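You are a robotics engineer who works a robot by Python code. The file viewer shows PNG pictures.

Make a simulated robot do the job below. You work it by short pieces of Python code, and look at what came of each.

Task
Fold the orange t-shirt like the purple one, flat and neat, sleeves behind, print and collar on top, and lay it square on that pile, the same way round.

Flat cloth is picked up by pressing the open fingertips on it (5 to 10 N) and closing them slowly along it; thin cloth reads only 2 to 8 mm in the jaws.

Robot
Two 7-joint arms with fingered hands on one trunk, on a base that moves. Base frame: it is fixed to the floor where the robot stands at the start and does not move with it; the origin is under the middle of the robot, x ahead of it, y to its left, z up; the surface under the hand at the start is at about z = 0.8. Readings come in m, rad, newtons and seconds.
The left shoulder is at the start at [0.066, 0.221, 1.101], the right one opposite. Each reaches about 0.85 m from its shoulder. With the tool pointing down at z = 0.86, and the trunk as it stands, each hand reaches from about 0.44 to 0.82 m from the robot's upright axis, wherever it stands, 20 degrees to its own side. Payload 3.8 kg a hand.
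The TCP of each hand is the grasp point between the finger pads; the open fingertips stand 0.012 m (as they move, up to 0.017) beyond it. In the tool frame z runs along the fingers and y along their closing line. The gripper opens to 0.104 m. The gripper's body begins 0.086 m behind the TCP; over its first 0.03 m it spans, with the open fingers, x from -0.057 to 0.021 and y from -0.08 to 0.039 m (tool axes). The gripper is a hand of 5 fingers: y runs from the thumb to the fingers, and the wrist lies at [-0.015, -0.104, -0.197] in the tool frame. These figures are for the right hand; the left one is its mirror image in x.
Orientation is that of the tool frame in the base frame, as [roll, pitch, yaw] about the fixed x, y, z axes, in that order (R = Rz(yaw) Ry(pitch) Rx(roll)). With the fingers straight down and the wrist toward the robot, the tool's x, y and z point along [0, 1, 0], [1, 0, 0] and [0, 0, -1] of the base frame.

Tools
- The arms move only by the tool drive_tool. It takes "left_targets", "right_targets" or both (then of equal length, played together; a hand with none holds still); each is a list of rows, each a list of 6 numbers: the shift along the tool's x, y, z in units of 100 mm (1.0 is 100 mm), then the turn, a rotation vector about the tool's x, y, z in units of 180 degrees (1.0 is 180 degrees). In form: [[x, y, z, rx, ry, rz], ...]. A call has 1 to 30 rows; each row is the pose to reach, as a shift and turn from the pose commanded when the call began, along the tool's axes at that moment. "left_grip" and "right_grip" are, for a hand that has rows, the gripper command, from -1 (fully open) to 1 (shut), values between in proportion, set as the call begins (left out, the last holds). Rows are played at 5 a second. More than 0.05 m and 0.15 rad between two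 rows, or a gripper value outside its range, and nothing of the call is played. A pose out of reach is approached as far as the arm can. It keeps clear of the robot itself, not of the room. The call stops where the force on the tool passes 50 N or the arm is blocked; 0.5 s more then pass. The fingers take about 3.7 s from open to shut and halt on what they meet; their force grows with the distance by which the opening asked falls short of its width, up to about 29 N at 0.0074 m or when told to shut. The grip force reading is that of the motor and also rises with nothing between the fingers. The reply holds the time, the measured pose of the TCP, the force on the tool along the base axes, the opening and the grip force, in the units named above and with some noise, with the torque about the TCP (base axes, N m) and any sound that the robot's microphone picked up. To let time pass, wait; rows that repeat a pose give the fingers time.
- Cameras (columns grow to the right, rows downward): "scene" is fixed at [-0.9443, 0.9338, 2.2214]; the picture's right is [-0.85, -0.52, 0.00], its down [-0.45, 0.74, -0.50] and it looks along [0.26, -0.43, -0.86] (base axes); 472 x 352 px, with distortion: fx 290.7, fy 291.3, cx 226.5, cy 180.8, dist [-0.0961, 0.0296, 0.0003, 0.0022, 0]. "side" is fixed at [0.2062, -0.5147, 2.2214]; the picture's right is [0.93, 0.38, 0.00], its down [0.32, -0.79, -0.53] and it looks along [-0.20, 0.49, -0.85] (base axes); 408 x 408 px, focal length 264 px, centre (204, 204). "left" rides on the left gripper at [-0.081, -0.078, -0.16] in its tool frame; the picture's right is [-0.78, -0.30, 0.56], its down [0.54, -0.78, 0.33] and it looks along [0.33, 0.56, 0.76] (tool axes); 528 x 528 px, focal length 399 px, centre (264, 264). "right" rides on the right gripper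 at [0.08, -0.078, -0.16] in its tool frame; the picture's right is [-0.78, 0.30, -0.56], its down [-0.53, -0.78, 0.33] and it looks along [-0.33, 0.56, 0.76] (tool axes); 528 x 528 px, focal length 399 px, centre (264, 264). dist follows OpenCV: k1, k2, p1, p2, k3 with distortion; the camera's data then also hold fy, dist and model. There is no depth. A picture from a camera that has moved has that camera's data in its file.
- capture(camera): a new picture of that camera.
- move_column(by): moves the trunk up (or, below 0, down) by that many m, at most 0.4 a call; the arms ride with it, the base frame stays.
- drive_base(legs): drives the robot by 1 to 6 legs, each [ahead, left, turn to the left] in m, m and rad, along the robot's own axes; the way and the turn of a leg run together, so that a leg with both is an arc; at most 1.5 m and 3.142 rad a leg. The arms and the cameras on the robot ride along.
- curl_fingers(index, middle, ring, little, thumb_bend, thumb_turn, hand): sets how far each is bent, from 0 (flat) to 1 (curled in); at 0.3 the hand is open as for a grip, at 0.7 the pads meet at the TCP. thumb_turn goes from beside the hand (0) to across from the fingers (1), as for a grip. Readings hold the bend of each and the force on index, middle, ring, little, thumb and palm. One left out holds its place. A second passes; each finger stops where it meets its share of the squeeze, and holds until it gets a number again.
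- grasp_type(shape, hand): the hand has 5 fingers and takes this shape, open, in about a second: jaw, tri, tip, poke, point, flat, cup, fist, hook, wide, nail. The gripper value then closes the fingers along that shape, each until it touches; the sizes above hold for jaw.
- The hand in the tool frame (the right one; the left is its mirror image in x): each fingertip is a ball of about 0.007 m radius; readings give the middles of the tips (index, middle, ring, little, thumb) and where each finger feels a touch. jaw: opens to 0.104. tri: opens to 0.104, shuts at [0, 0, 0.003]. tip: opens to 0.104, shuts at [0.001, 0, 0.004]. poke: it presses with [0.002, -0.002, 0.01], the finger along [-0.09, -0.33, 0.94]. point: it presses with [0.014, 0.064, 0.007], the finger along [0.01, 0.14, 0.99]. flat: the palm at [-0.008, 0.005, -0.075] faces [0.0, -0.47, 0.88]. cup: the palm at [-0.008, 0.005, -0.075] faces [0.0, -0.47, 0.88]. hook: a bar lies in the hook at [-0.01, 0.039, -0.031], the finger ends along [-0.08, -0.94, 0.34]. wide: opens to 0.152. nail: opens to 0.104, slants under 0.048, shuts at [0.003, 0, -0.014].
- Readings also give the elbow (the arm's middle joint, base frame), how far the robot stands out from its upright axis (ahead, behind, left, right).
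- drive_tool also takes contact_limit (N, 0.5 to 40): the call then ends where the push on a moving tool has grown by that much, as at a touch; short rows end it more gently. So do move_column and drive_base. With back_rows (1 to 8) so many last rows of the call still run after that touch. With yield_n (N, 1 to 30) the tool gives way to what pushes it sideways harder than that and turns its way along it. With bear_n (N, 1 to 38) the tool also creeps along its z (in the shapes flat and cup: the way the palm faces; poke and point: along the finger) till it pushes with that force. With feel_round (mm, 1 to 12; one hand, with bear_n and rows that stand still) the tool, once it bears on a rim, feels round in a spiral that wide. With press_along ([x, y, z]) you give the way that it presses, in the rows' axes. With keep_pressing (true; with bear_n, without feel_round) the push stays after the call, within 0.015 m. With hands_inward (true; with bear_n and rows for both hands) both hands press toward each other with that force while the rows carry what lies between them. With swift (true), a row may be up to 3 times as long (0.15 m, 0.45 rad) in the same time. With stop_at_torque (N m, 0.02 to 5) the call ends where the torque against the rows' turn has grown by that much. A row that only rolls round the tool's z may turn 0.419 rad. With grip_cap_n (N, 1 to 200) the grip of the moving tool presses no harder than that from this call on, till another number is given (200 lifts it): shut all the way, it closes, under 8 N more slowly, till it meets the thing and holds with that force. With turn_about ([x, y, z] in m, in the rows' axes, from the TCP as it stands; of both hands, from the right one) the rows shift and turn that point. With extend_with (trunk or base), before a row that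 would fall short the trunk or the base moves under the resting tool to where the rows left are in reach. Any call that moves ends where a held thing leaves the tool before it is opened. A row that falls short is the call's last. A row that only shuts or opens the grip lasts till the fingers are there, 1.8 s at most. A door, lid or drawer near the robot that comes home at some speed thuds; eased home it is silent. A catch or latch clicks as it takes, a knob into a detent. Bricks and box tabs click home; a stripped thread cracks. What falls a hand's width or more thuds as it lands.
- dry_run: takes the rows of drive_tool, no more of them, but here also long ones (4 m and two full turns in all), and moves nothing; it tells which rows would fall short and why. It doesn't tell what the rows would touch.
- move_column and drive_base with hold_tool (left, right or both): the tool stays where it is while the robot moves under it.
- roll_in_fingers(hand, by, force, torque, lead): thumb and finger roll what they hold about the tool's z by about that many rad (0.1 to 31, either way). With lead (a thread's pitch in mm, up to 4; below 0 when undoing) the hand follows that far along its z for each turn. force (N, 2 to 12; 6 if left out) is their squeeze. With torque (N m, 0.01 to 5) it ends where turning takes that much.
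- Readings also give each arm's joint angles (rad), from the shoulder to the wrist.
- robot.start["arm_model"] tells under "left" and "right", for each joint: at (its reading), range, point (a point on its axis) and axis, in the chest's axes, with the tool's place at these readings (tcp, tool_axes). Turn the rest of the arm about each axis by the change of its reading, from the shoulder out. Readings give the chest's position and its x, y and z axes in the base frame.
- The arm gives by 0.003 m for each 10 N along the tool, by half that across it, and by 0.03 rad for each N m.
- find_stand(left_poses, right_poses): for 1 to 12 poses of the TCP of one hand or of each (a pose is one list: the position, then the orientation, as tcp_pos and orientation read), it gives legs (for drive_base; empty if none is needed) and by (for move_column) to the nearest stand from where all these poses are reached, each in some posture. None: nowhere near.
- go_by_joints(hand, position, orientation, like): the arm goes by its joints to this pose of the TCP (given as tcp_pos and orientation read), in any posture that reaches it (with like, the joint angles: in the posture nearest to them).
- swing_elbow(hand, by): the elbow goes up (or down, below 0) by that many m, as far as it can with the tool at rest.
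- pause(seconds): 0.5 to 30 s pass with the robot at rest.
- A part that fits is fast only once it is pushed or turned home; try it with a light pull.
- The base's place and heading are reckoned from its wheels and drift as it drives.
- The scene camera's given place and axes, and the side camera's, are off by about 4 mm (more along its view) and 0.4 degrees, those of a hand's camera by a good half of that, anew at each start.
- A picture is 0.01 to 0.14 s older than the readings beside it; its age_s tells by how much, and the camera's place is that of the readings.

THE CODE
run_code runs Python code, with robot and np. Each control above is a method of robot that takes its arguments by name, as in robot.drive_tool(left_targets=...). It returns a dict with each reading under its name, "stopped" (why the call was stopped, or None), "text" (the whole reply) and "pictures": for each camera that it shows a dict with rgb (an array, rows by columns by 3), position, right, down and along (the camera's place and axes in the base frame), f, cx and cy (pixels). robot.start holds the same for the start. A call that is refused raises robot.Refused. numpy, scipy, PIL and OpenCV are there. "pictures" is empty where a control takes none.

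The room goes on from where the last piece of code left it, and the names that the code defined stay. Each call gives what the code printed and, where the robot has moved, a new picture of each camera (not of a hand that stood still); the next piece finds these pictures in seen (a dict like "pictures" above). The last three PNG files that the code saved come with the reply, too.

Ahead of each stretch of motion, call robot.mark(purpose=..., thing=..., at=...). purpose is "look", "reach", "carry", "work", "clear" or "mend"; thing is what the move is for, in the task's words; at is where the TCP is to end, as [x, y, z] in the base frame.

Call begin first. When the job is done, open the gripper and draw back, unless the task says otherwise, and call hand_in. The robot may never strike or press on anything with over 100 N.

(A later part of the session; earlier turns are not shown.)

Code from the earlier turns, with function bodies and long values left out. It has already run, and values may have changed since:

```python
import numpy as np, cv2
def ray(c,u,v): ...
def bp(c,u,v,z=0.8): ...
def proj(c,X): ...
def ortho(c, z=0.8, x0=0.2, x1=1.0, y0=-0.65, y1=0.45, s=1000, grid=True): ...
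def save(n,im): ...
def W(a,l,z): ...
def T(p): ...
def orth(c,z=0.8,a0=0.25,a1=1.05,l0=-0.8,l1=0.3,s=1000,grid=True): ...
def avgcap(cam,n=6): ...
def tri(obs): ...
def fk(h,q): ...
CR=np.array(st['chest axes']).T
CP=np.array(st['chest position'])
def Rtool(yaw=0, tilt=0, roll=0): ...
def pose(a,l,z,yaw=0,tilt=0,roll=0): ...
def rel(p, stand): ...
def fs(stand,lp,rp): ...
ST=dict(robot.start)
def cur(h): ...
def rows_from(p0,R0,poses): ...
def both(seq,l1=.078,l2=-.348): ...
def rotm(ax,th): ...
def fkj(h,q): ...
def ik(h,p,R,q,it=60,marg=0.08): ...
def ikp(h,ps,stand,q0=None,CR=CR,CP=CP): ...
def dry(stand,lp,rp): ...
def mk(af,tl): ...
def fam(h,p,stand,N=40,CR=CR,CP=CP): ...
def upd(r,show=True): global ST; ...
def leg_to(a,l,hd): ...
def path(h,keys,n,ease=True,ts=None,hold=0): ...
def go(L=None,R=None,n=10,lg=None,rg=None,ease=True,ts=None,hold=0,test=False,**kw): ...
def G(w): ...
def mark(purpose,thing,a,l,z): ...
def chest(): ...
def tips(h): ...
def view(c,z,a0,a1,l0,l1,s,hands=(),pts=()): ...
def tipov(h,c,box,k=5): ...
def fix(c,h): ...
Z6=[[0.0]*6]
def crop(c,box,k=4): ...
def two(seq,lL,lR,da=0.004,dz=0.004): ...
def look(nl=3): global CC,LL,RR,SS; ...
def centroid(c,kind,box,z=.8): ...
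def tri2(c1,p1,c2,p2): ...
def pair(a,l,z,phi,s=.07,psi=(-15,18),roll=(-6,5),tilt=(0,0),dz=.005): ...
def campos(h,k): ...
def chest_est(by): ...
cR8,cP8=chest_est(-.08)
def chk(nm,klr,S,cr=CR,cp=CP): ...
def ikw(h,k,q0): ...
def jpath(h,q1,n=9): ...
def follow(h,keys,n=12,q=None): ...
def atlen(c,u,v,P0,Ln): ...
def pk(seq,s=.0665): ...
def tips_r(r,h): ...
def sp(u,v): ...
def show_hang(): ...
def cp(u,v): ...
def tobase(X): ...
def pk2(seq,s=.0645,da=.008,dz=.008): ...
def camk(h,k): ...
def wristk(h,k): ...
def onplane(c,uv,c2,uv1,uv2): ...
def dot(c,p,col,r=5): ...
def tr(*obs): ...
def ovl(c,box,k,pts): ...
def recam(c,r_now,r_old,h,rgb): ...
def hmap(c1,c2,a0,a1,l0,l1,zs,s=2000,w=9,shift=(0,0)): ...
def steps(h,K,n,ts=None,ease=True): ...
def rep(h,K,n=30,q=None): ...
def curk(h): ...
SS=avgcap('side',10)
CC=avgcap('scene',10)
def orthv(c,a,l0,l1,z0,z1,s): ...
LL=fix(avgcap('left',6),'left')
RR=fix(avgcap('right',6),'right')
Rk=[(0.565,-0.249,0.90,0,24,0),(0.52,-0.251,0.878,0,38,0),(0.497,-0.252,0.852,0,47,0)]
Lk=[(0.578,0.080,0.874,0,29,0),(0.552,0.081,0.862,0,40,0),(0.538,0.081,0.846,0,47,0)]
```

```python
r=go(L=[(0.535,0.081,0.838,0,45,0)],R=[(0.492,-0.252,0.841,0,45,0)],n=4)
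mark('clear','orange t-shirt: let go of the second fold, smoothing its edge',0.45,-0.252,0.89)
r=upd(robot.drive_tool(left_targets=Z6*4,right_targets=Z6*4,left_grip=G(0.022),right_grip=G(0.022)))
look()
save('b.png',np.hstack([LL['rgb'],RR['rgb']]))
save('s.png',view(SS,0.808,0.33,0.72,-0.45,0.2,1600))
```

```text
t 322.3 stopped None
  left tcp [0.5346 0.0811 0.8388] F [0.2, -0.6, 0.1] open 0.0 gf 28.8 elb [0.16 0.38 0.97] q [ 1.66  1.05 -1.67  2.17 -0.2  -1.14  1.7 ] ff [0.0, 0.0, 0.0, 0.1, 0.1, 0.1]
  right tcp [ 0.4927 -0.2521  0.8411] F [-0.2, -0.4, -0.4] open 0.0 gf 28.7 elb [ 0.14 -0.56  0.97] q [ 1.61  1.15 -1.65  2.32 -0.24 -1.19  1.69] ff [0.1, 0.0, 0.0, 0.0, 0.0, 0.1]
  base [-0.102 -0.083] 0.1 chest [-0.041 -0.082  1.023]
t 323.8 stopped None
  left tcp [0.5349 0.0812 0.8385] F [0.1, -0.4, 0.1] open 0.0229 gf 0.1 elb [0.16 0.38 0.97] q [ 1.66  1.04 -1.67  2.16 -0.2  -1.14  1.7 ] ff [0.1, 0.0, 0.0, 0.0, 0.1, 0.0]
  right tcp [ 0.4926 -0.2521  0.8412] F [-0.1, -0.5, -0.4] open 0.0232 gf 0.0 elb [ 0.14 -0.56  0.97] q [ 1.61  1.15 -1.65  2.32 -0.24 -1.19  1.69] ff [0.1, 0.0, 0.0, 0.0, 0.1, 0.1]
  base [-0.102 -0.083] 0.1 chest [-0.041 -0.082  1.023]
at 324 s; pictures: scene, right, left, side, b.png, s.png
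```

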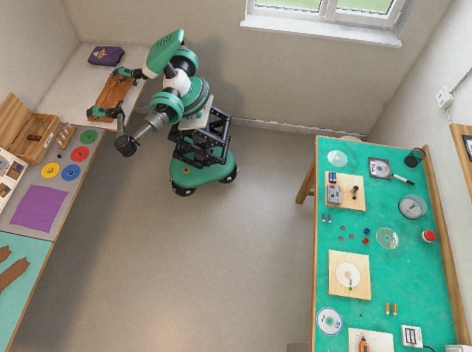

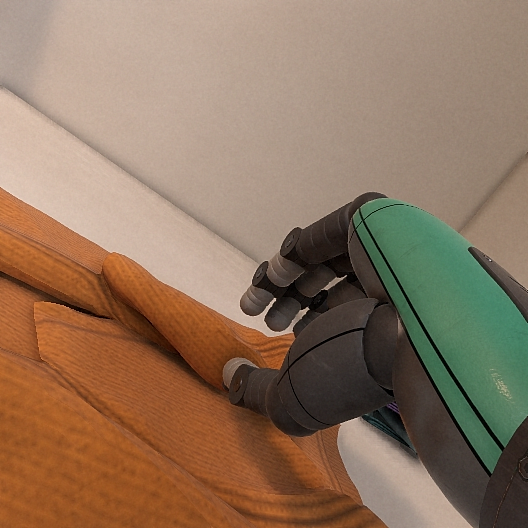

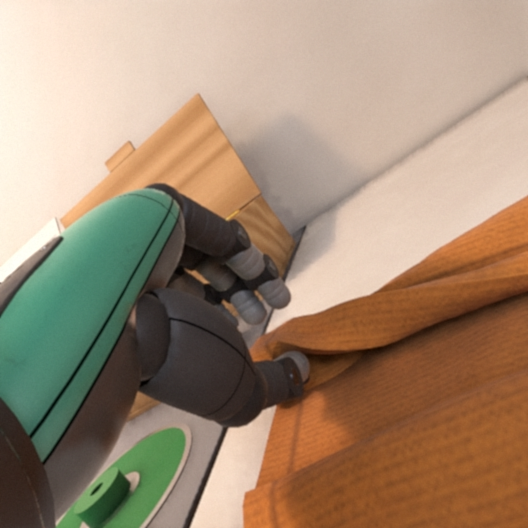

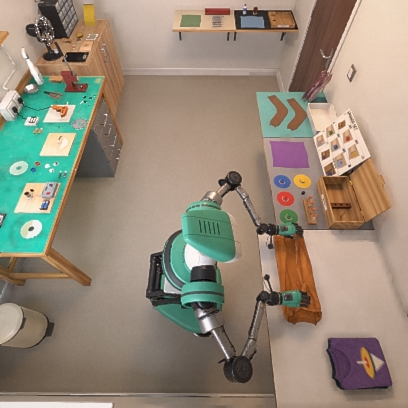

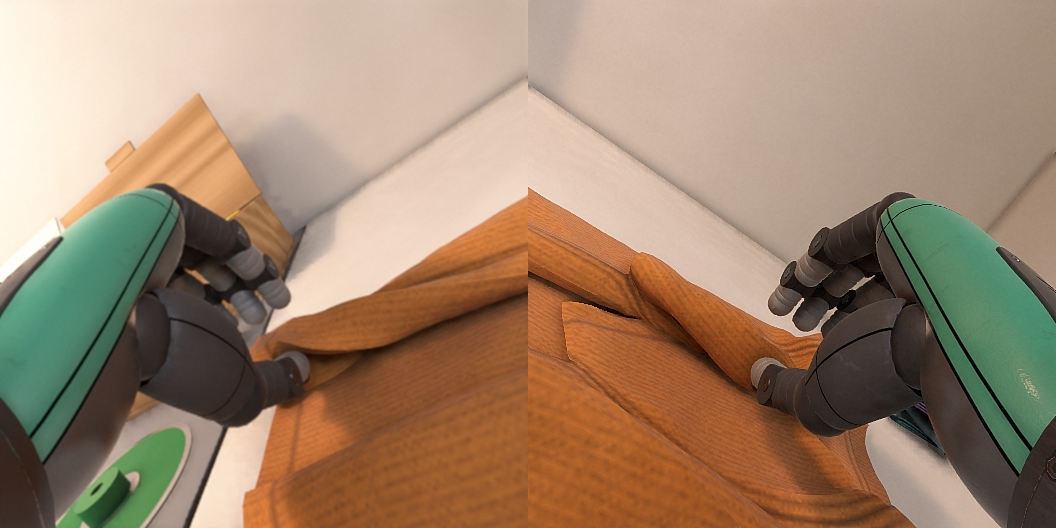

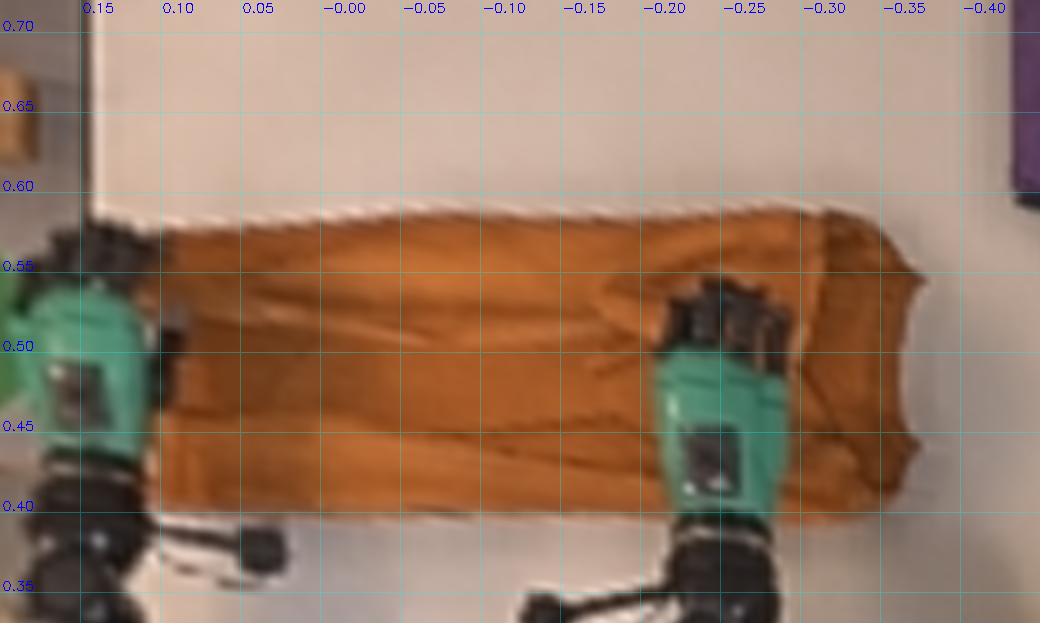

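```python
Rk=[(0.474,-0.252,0.838,0,26,0),(0.452,-0.252,0.842,0,8,0),(0.45,-0.252,0.875,0,2,0)]
Lk=[(0.515,0.081,0.834,0,26,0),(0.492,0.081,0.833,0,8,0),(0.485,0.081,0.872,0,2,0)]
r=go(L=Lk,R=Rk,n=12,ts=[0,.33,.68,1])
look()
save('l.png',view(LL,0.810,0.38,0.62,-0.12,0.16,3500))
save('r.png',view(RR,0.808,0.38,0.62,-0.40,-0.08,3200))
save('s.png',view(SS,0.808,0.33,0.72,-0.45,0.2,1600))
```

```text
t 326.6 stopped None
  left tcp [0.4854 0.0805 0.8724] F [0.1, -0.7, -0.2] open 0.0229 gf 0.1 elb [0.18 0.36 1.03] q [ 1.96  0.97 -1.49  2.01  1.08 -1.34  1.08] ff [0.0, 0.1, 0.0, 0.0, 0.1, 0.1]
  right tcp [ 0.4499 -0.2525  0.8754] F [0.1, -0.3, -0.3] open 0.0232 gf 0.1 elb [ 0.17 -0.54  1.02] q [ 1.92  1.06 -1.43  2.14  1.08 -1.4   1.11] ff [0.0, 0.0, 0.0, 0.0, 0.1, 0.0]
  base [-0.102 -0.083] 0.1 chest [-0.041 -0.082  1.023]
at 327 s; pictures: scene, right, left, side, l.png, r.png, s.png
```

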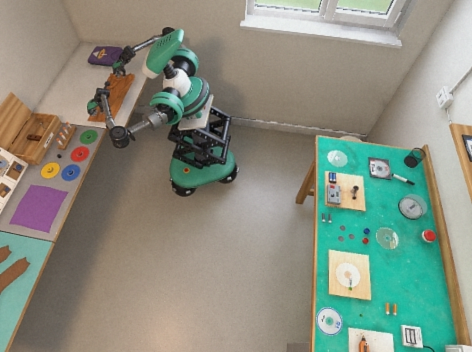

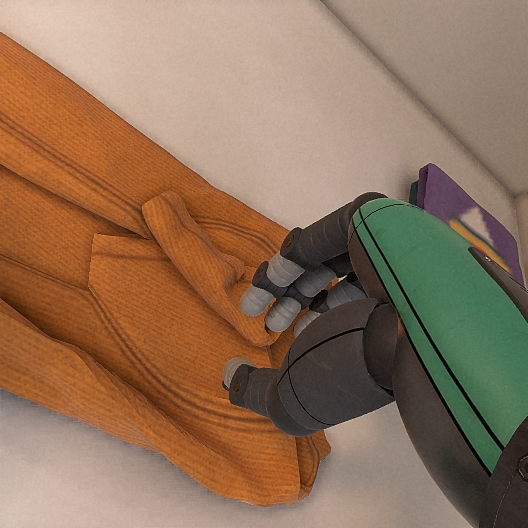

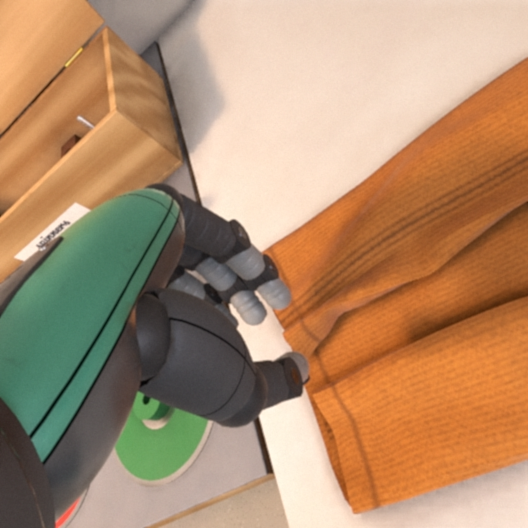

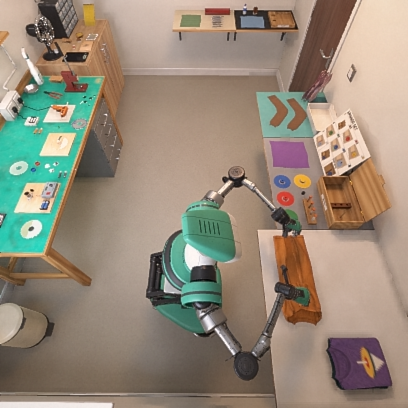

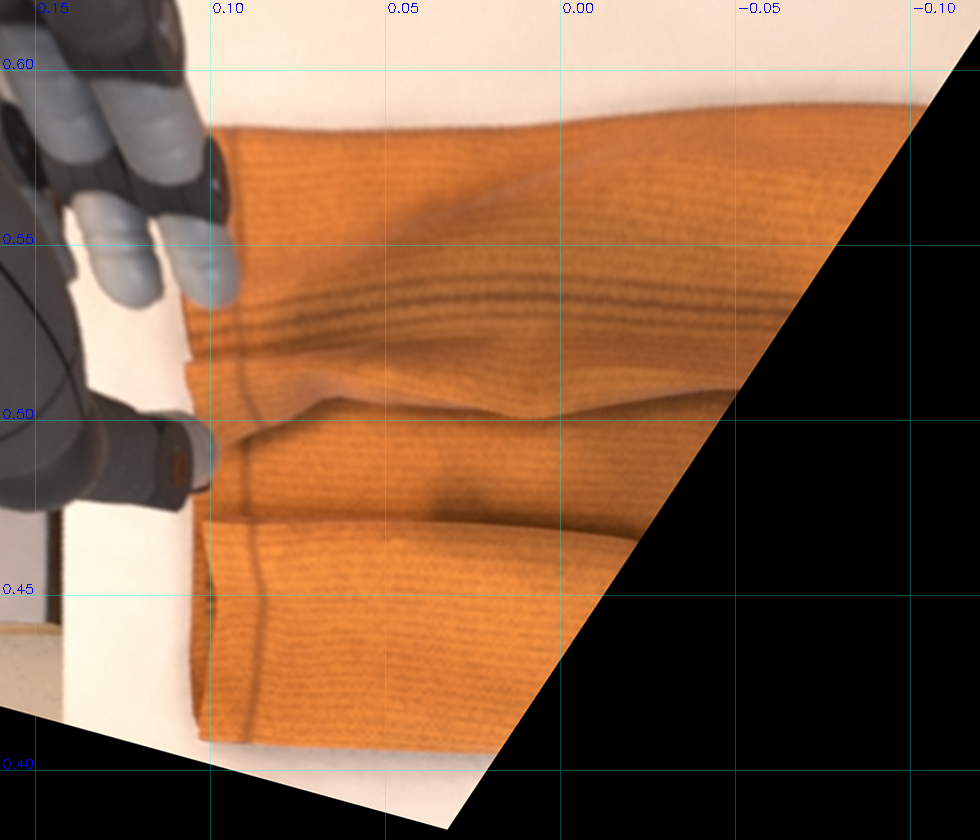

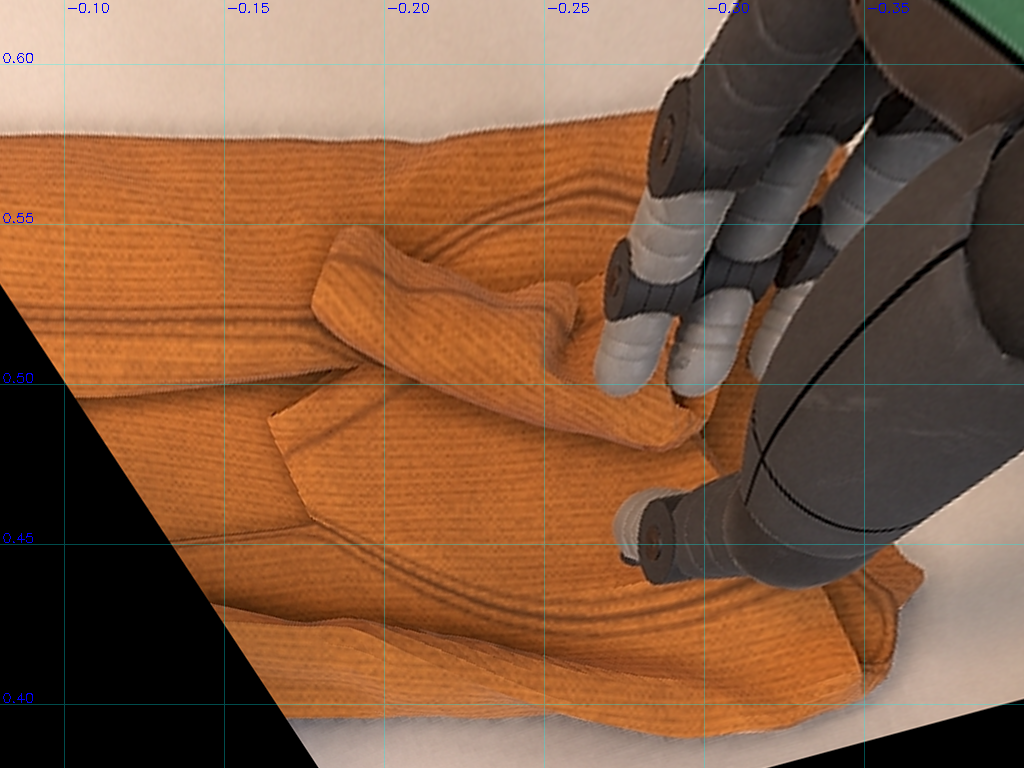

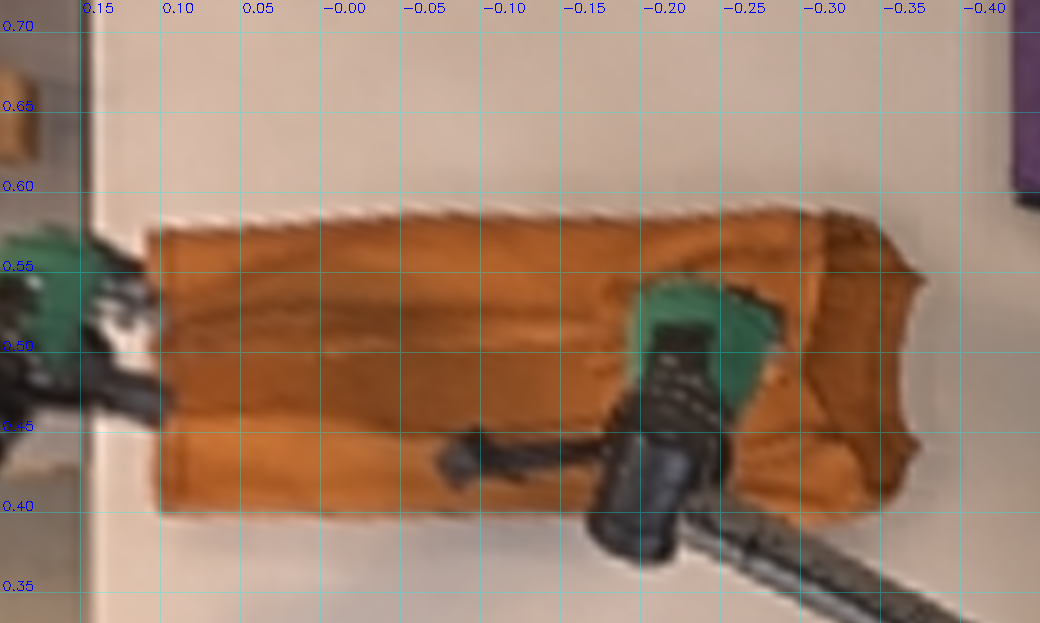

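```python
print(curk('right').round(3),curk('left').round(3))
def tipk(h,k,t): return T(W(*k[:3])+Rtool(*k[3:])@np.array(t))
k0=(0.527,-0.218,0.843,-20,-25,0);k1=(0.44,-0.188,0.840,-20,-25,0)
for k in(k0,k1): print([tipk('right',k,t).round(3) for t in[(.006,.032,.004),(-.011,.032,.004),(-.028,.032,0),(0,-.033,.002)]])
Rk=[(0.50,-0.228,0.876,-13,-16,0),(0.528,-0.219,0.856,-20,-25,0),k0]
q=rep('right',Rk);rep('right',Rk+[k1]);go(R=Rk+[k1],n=20,test=True)
S1=(-0.102,-0.083,0.1)
for nm,kl,kr in[('pinch',(0.548,0.076,0.816,-90,0,0),(0.438,0.076,0.811,90,0,0)),('top',(0.55,-0.11,0.97,-90,-5,0),(0.44,-0.11,0.965,90,10,0)),('end',(0.55,-0.29,0.85,-90,-15,0),(0.44,-0.29,0.845,90,25,0))]:
    chk(nm,(kl,kr),S1,cR8,cP8);print('  ',dry(None,[pose(*kl)],[pose(*kr)]))
```

```text
[ 0.45  -0.253  0.875 -0.073  1.696  0.229] [ 0.485  0.08   0.872 -0.016  2.097 -0.401]
[array([ 0.555, -0.222,  0.826]), array([ 0.549, -0.238,  0.826]), array([ 0.545, -0.254,  0.829]), array([ 0.498, -0.207,  0.855])]
[array([ 0.468, -0.192,  0.823]), array([ 0.462, -0.208,  0.823]), array([ 0.458, -0.224,  0.826]), array([ 0.411, -0.177,  0.852])]
right [ 1.91  0.56 -1.45  1.34  1.37 -1.62  1.11] 0.0 elb [ 0.26 -0.43  1.02] wr [ 0.51 -0.23  1.07] cam [ 0.55 -0.14  1.02]
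right [ 1.89  0.69 -1.43  1.75  1.39 -1.67  1.38] 0.0001 elb [ 0.24 -0.47  1.02] wr [ 0.42 -0.2   1.06] cam [ 0.46 -0.11  1.02]
DRY: every row is in reach
pinch cam gap 0.19
    left norm sw  -65(l0.21 z0.90)..   8(l0.28) min l 0.21;
    right norm sw  -69(l-0.23 z0.87)..  -2(l-0.31) min l -0.31;
   every row is in reach
top cam gap 0.202
    left norm sw  -63(l0.08 z1.05)..  10(l0.11) min l 0.08;
    right norm sw  -71(l-0.34 z0.89)..   8(l-0.47) min l -0.47;
   every row is in reach
end cam gap 0.215
    left norm none;
    right norm sw  -72(l-0.43 z0.82)..  58(l-0.48) min l -0.56;
   left hand would fall short: row 1 (row 1: the arm is stretched; short by 0.062 m and 0.262 rad; no clear posture reaches the last pose from here; it does with the base 0.141 m ahead and -0.141 to the left; with extend_with the robot looks for a place from which the rows are in reach)
at 327 s; pictures: scene, side
```

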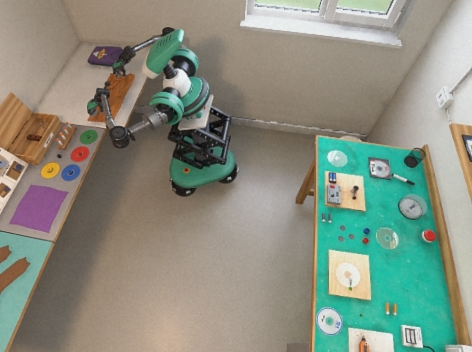

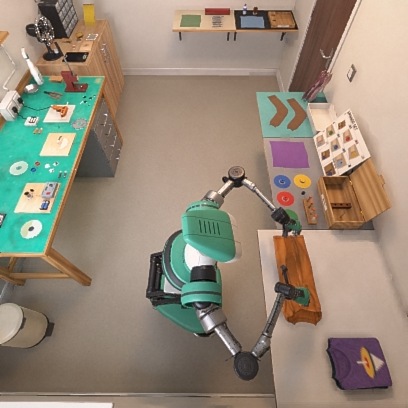

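```python
mark('mend','orange t-shirt: smooth the turned-back sleeve end',*k1[:3])
Rk=[(0.50,-0.228,0.876,-13,-16,0),(0.53,-0.219,0.858,-20,-25,0),(0.52,-0.216,0.842,-20,-25,0),(0.48,-0.202,0.839,-20,-25,0),k1,(0.435,-0.186,0.875,-12,-15,0)]
r=go(R=Rk,n=24,ts=[0,.22,.38,.5,.66,.82,1],rg=G(0.05))
look()
save('r.png',view(RR,0.808,0.38,0.62,-0.36,-0.04,3200))
save('s.png',view(SS,0.808,0.33,0.72,-0.45,0.2,1600))
```

```text
t 331.9 stopped None
  left tcp [0.4854 0.0806 0.8719] F [0.0, -0.5, -0.2] open 0.0229 gf 0.0 elb [0.18 0.36 1.03] q [ 1.99  0.98 -1.52  2.01  1.09 -1.33  1.09] ff [0.0, 0.0, 0.0, 0.0, 0.1, 0.1]
  right tcp [ 0.4349 -0.186   0.8746] F [0.1, -0.4, -0.4] open 0.0499 gf 0.1 elb [ 0.23 -0.48  1.04] q [ 1.98  0.74 -1.44  1.9   1.32 -1.65  1.34] ff [0.0, 0.0, 0.1, 0.0, 0.0, 0.1]
  base [-0.102 -0.083] 0.1 chest [-0.041 -0.082  1.022]
at 332 s; pictures: scene, right, side, r.png, s.png
```

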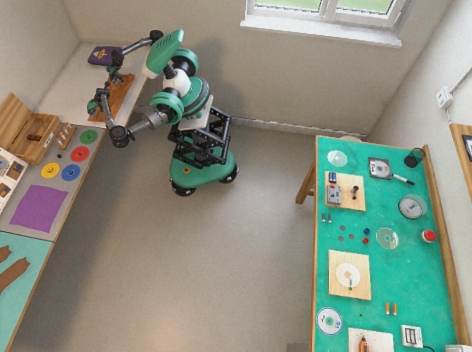

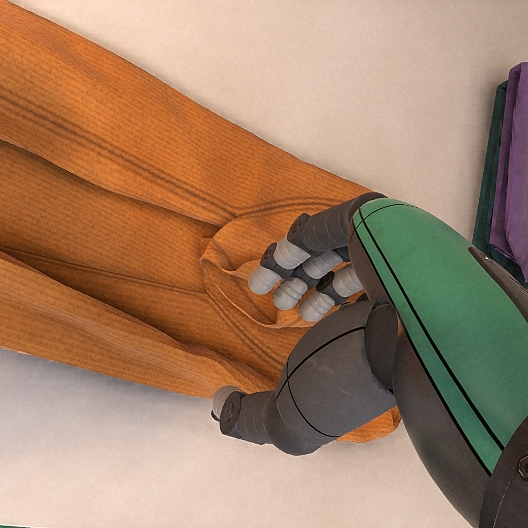

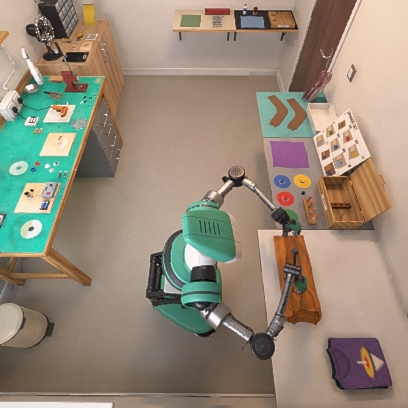

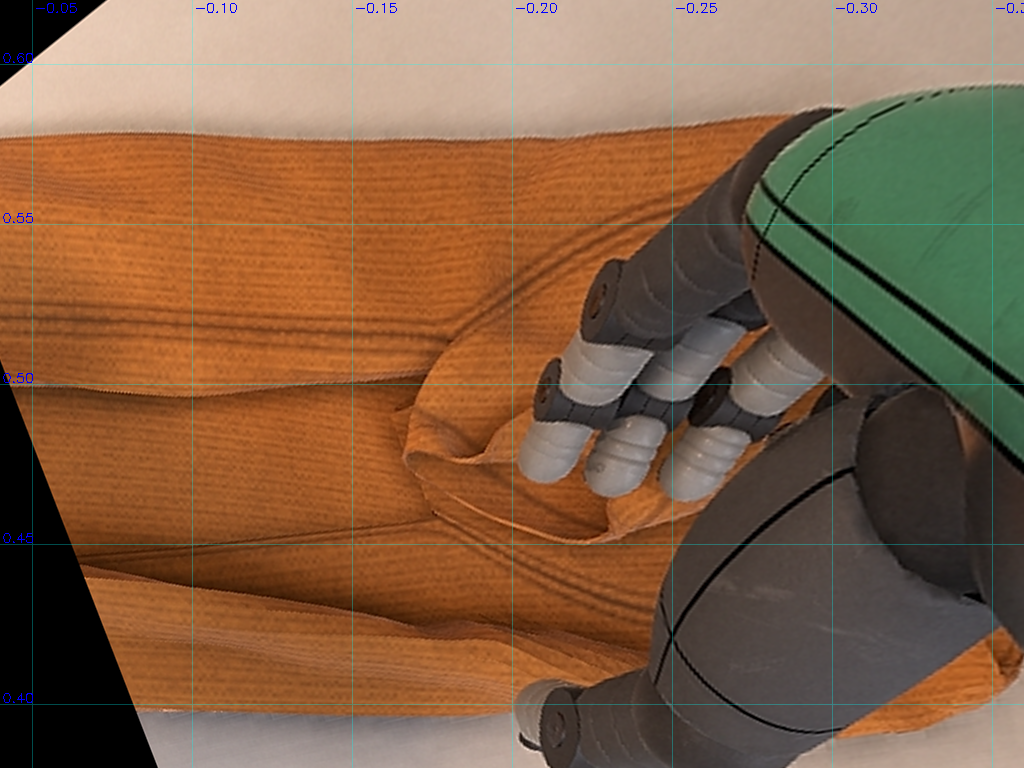

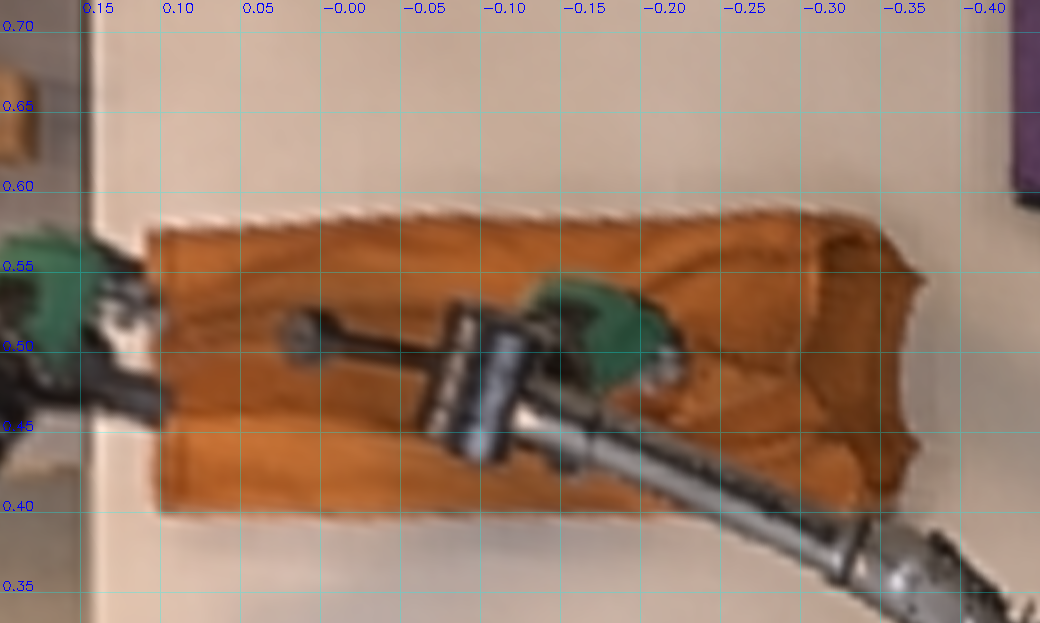

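```python
RR=fix(avgcap('right',8),'right');SS=avgcap('side',16)
save('b.png',crop(RR,(170,170,420,450),4))
im=view(SS,0.815,0.38,0.62,-0.40,-0.12,3500).astype('f4');save('s.png',np.clip((im-60)*1.7,0,255).astype('u1'))
```

```text
at 332 s; pictures: b.png, s.png
```

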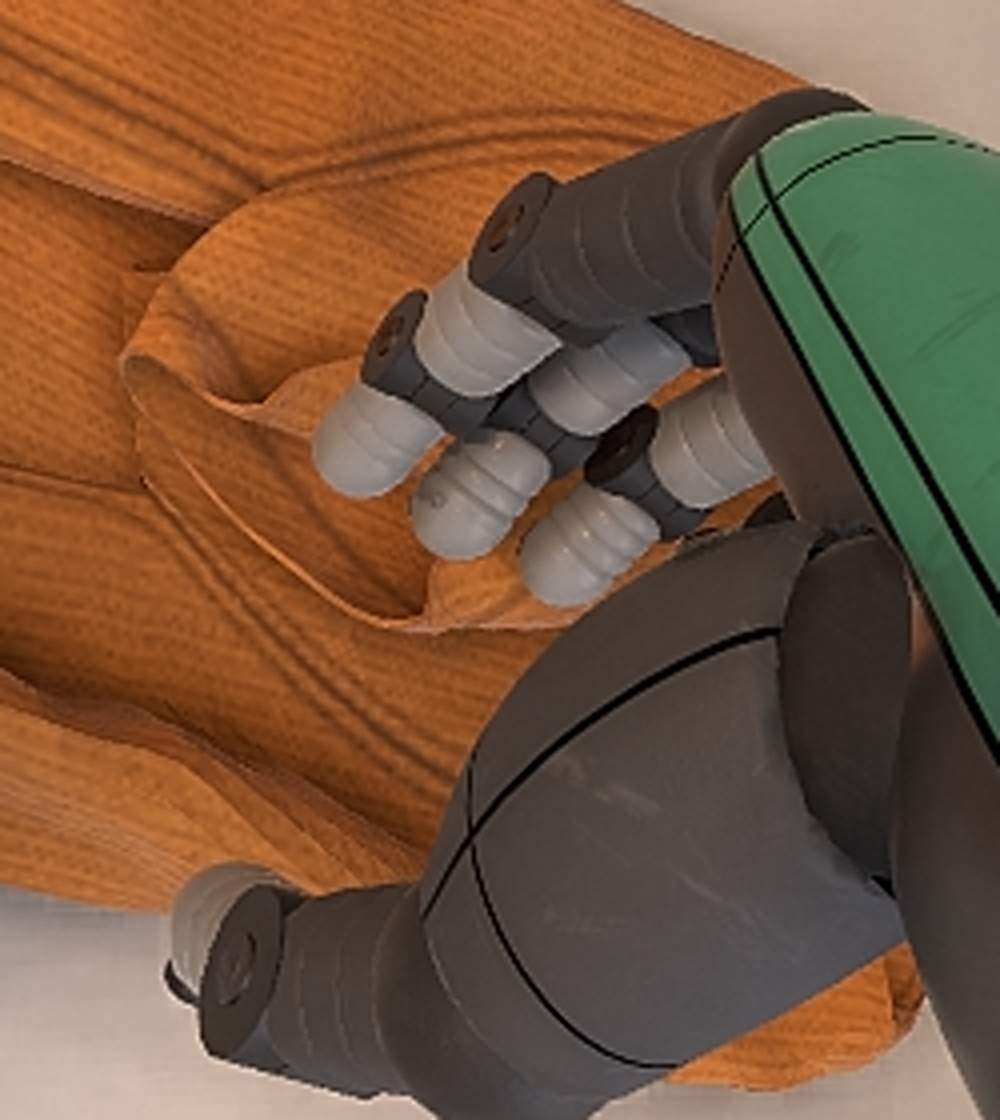

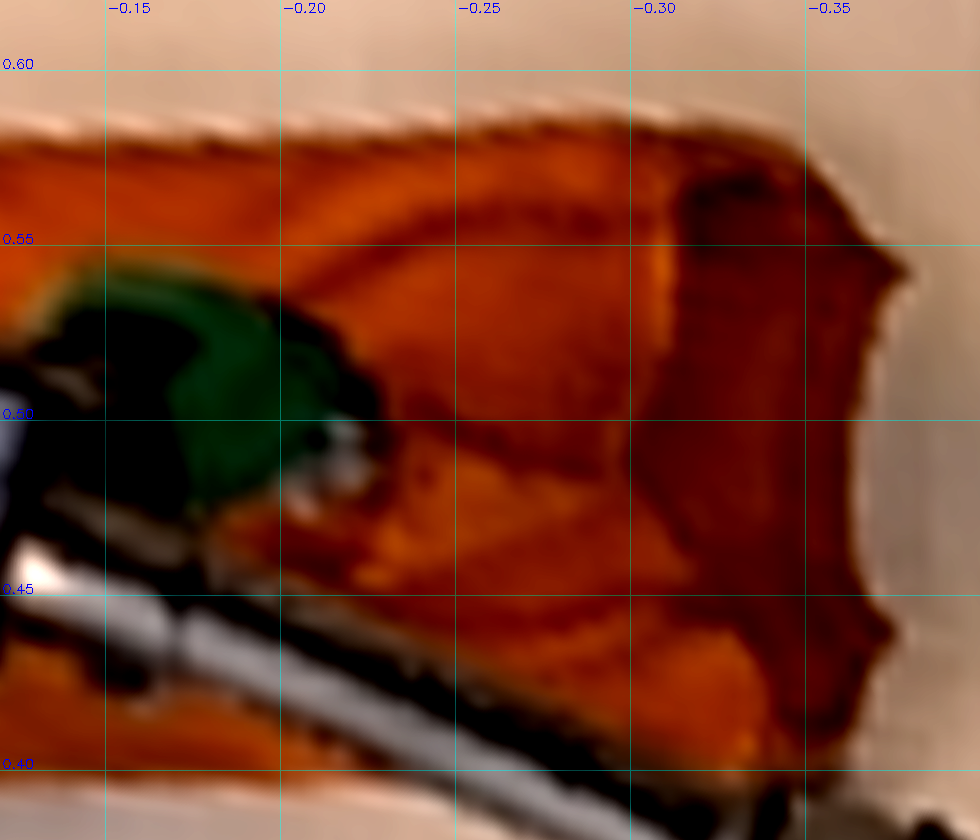

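```python
k0=(0.490,-0.236,0.839,20,-25,0);k1=(0.412,-0.266,0.838,20,-25,0)
mark('mend','orange t-shirt: smooth the sleeve tip',*k1[:3])
Rk=[(0.475,-0.215,0.874,4,-20,0),(0.50,-0.232,0.857,20,-25,0),k0,(0.45,-0.251,0.837,20,-25,0),k1,(0.415,-0.255,0.882,20,-14,0)]
r=go(R=Rk,n=24,ts=[0,.22,.40,.52,.67,.82,1])
look()
save('r.png',view(RR,0.810,0.37,0.61,-0.38,-0.08,3200))
im=view(SS,0.815,0.36,0.62,-0.42,-0.12,3200).astype('f4');save('s.png',np.clip((im-40)*1.4,0,255).astype('u1'))
```

```text
t 337.1 stopped None
  left tcp [0.4853 0.0805 0.8721] F [0.0, -0.5, -0.1] open 0.0229 gf 0.0 elb [0.18 0.36 1.03] q [ 1.99  0.97 -1.52  2.01  1.09 -1.32  1.09] ff [0.1, 0.0, 0.0, 0.1, 0.0, 0.0]
  right tcp [ 0.4149 -0.2548  0.8825] F [0.1, -0.6, -0.5] open 0.0499 gf 0.0 elb [ 0.17 -0.54  1.02] q [ 1.92  1.03 -1.34  2.01  1.45 -1.47  0.64] ff [0.0, 0.0, 0.0, 0.0, 0.1, 0.0]
  base [-0.102 -0.083] 0.1 chest [-0.041 -0.082  1.023]
at 337 s; pictures: scene, right, side, r.png, s.png
```

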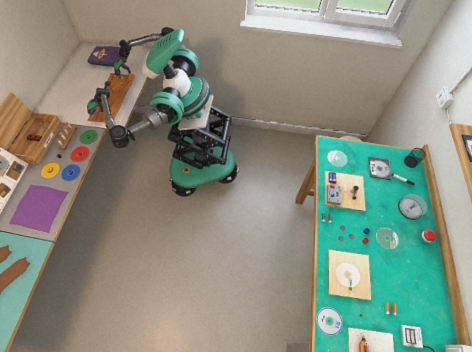

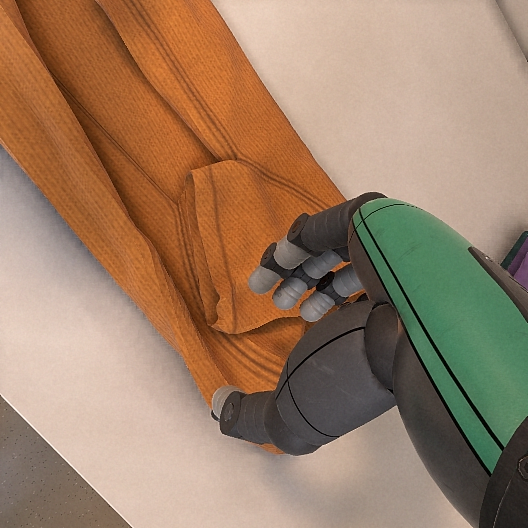

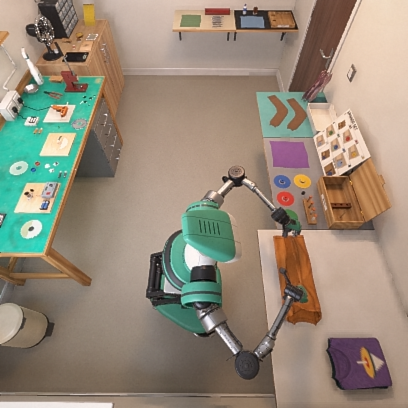

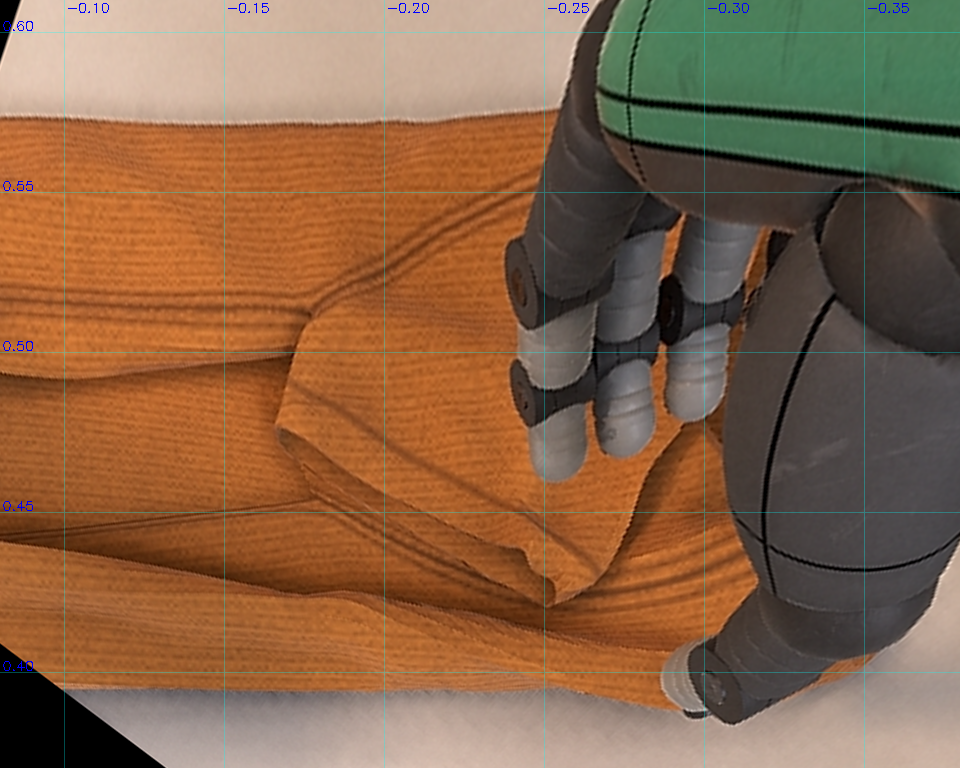

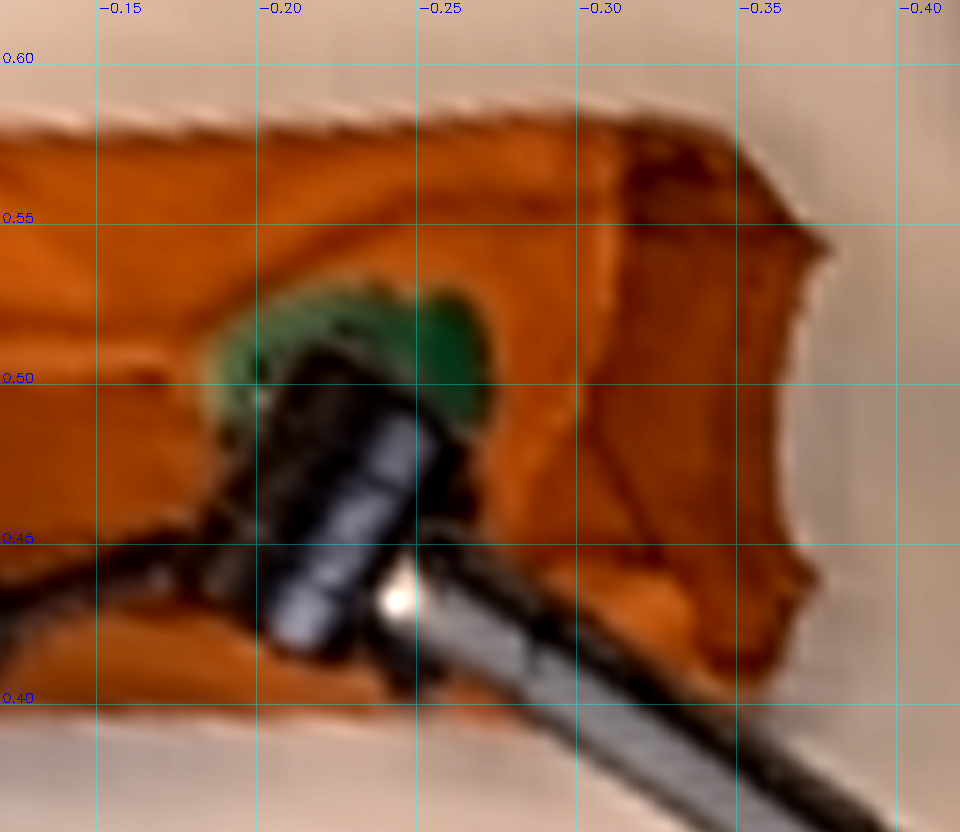

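```python
import inspect
look()
```

```text
at 337 s; pictures: none, as the robot has not moved
```

```python
save('a.png',view(SS,0.81,0.28,0.92,-0.72,0.2,1100))
save('b.png',np.hstack([LL['rgb'],RR['rgb']]))
save('c.png',view(CC,0.81,0.28,0.92,-0.72,0.2,1100))
print({k:v for k,v in ST.items() if k not in('text','pictures')})
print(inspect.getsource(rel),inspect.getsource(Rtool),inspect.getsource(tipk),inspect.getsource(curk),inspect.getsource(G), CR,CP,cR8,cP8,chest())
```

```text
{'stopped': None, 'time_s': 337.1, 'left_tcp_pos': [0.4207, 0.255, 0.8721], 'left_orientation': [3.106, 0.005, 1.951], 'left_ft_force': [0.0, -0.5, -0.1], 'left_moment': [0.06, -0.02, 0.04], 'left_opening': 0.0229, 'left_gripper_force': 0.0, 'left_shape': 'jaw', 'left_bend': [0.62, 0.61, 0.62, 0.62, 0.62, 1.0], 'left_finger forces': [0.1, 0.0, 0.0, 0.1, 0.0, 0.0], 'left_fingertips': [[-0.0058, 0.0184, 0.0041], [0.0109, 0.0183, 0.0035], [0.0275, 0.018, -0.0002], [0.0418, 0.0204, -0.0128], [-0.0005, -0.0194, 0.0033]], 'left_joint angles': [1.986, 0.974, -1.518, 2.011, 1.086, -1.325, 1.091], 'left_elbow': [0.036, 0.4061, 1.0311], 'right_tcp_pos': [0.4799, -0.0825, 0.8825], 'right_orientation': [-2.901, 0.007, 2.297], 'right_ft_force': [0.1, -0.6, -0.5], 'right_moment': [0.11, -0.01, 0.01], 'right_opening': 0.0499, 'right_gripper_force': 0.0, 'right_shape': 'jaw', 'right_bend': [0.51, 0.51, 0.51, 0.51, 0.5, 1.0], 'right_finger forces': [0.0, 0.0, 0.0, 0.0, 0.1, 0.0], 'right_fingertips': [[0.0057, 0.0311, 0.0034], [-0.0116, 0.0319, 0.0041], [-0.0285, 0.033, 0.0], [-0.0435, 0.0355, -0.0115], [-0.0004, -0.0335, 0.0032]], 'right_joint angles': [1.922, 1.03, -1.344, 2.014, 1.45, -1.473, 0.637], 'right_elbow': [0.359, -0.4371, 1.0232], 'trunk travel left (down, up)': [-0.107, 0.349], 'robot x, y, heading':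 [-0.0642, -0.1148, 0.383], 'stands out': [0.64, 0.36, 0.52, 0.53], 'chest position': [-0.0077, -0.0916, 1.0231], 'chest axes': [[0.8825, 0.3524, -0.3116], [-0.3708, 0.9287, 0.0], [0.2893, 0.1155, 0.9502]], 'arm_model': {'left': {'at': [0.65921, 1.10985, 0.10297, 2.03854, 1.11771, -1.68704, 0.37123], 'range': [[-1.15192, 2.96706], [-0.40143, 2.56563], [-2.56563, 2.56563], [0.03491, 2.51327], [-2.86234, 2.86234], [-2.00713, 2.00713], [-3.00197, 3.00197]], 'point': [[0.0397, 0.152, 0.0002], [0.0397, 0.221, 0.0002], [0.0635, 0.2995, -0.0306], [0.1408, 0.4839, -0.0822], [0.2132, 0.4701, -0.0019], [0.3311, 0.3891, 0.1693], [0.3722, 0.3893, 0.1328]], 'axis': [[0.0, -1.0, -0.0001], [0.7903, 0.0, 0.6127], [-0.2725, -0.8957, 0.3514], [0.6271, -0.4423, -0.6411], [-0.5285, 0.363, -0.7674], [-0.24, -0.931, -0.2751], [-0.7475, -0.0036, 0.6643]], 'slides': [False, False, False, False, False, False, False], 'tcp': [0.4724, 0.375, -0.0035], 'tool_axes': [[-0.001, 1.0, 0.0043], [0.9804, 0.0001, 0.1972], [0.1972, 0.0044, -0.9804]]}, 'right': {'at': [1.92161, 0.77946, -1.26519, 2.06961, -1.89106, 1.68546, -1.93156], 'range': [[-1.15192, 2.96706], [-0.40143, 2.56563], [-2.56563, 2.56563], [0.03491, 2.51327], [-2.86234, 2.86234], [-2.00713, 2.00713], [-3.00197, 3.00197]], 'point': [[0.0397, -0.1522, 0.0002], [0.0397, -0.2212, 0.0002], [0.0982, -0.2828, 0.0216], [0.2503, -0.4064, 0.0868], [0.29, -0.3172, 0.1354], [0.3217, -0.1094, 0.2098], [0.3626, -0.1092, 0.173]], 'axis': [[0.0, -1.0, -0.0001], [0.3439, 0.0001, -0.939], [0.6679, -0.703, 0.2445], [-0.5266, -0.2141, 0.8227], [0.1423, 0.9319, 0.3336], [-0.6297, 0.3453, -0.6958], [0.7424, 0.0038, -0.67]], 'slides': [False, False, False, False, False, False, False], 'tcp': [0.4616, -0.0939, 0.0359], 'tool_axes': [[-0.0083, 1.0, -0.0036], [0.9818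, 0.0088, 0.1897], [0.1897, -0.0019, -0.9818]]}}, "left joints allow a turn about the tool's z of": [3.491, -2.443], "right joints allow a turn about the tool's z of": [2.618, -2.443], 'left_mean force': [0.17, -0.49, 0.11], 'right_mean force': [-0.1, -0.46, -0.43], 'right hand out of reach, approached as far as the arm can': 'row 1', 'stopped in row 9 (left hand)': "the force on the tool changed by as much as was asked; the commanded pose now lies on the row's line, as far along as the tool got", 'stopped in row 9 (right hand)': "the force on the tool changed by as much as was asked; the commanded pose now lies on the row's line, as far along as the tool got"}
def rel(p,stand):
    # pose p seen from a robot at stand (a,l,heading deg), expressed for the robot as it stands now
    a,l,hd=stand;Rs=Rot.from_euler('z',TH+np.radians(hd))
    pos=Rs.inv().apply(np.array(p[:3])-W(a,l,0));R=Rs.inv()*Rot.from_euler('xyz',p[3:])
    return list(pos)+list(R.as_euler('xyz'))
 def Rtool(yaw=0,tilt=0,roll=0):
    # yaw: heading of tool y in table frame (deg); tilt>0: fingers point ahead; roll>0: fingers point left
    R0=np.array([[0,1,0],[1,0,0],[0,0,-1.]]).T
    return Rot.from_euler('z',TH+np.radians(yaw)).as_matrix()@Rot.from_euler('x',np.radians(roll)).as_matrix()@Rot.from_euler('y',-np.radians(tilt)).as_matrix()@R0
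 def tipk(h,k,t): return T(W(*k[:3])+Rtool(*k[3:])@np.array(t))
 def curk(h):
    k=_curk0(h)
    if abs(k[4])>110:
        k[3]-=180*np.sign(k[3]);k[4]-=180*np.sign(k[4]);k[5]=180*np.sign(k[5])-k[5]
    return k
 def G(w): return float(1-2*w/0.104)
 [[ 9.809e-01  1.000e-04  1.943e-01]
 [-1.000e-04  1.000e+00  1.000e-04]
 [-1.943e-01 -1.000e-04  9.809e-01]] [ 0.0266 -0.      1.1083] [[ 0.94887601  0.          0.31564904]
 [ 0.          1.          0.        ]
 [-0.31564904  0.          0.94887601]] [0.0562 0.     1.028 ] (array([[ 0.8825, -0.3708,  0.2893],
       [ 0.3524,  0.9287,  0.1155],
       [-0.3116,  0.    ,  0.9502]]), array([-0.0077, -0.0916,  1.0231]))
at 337 s; pictures: a.png, b.png, c.png
```

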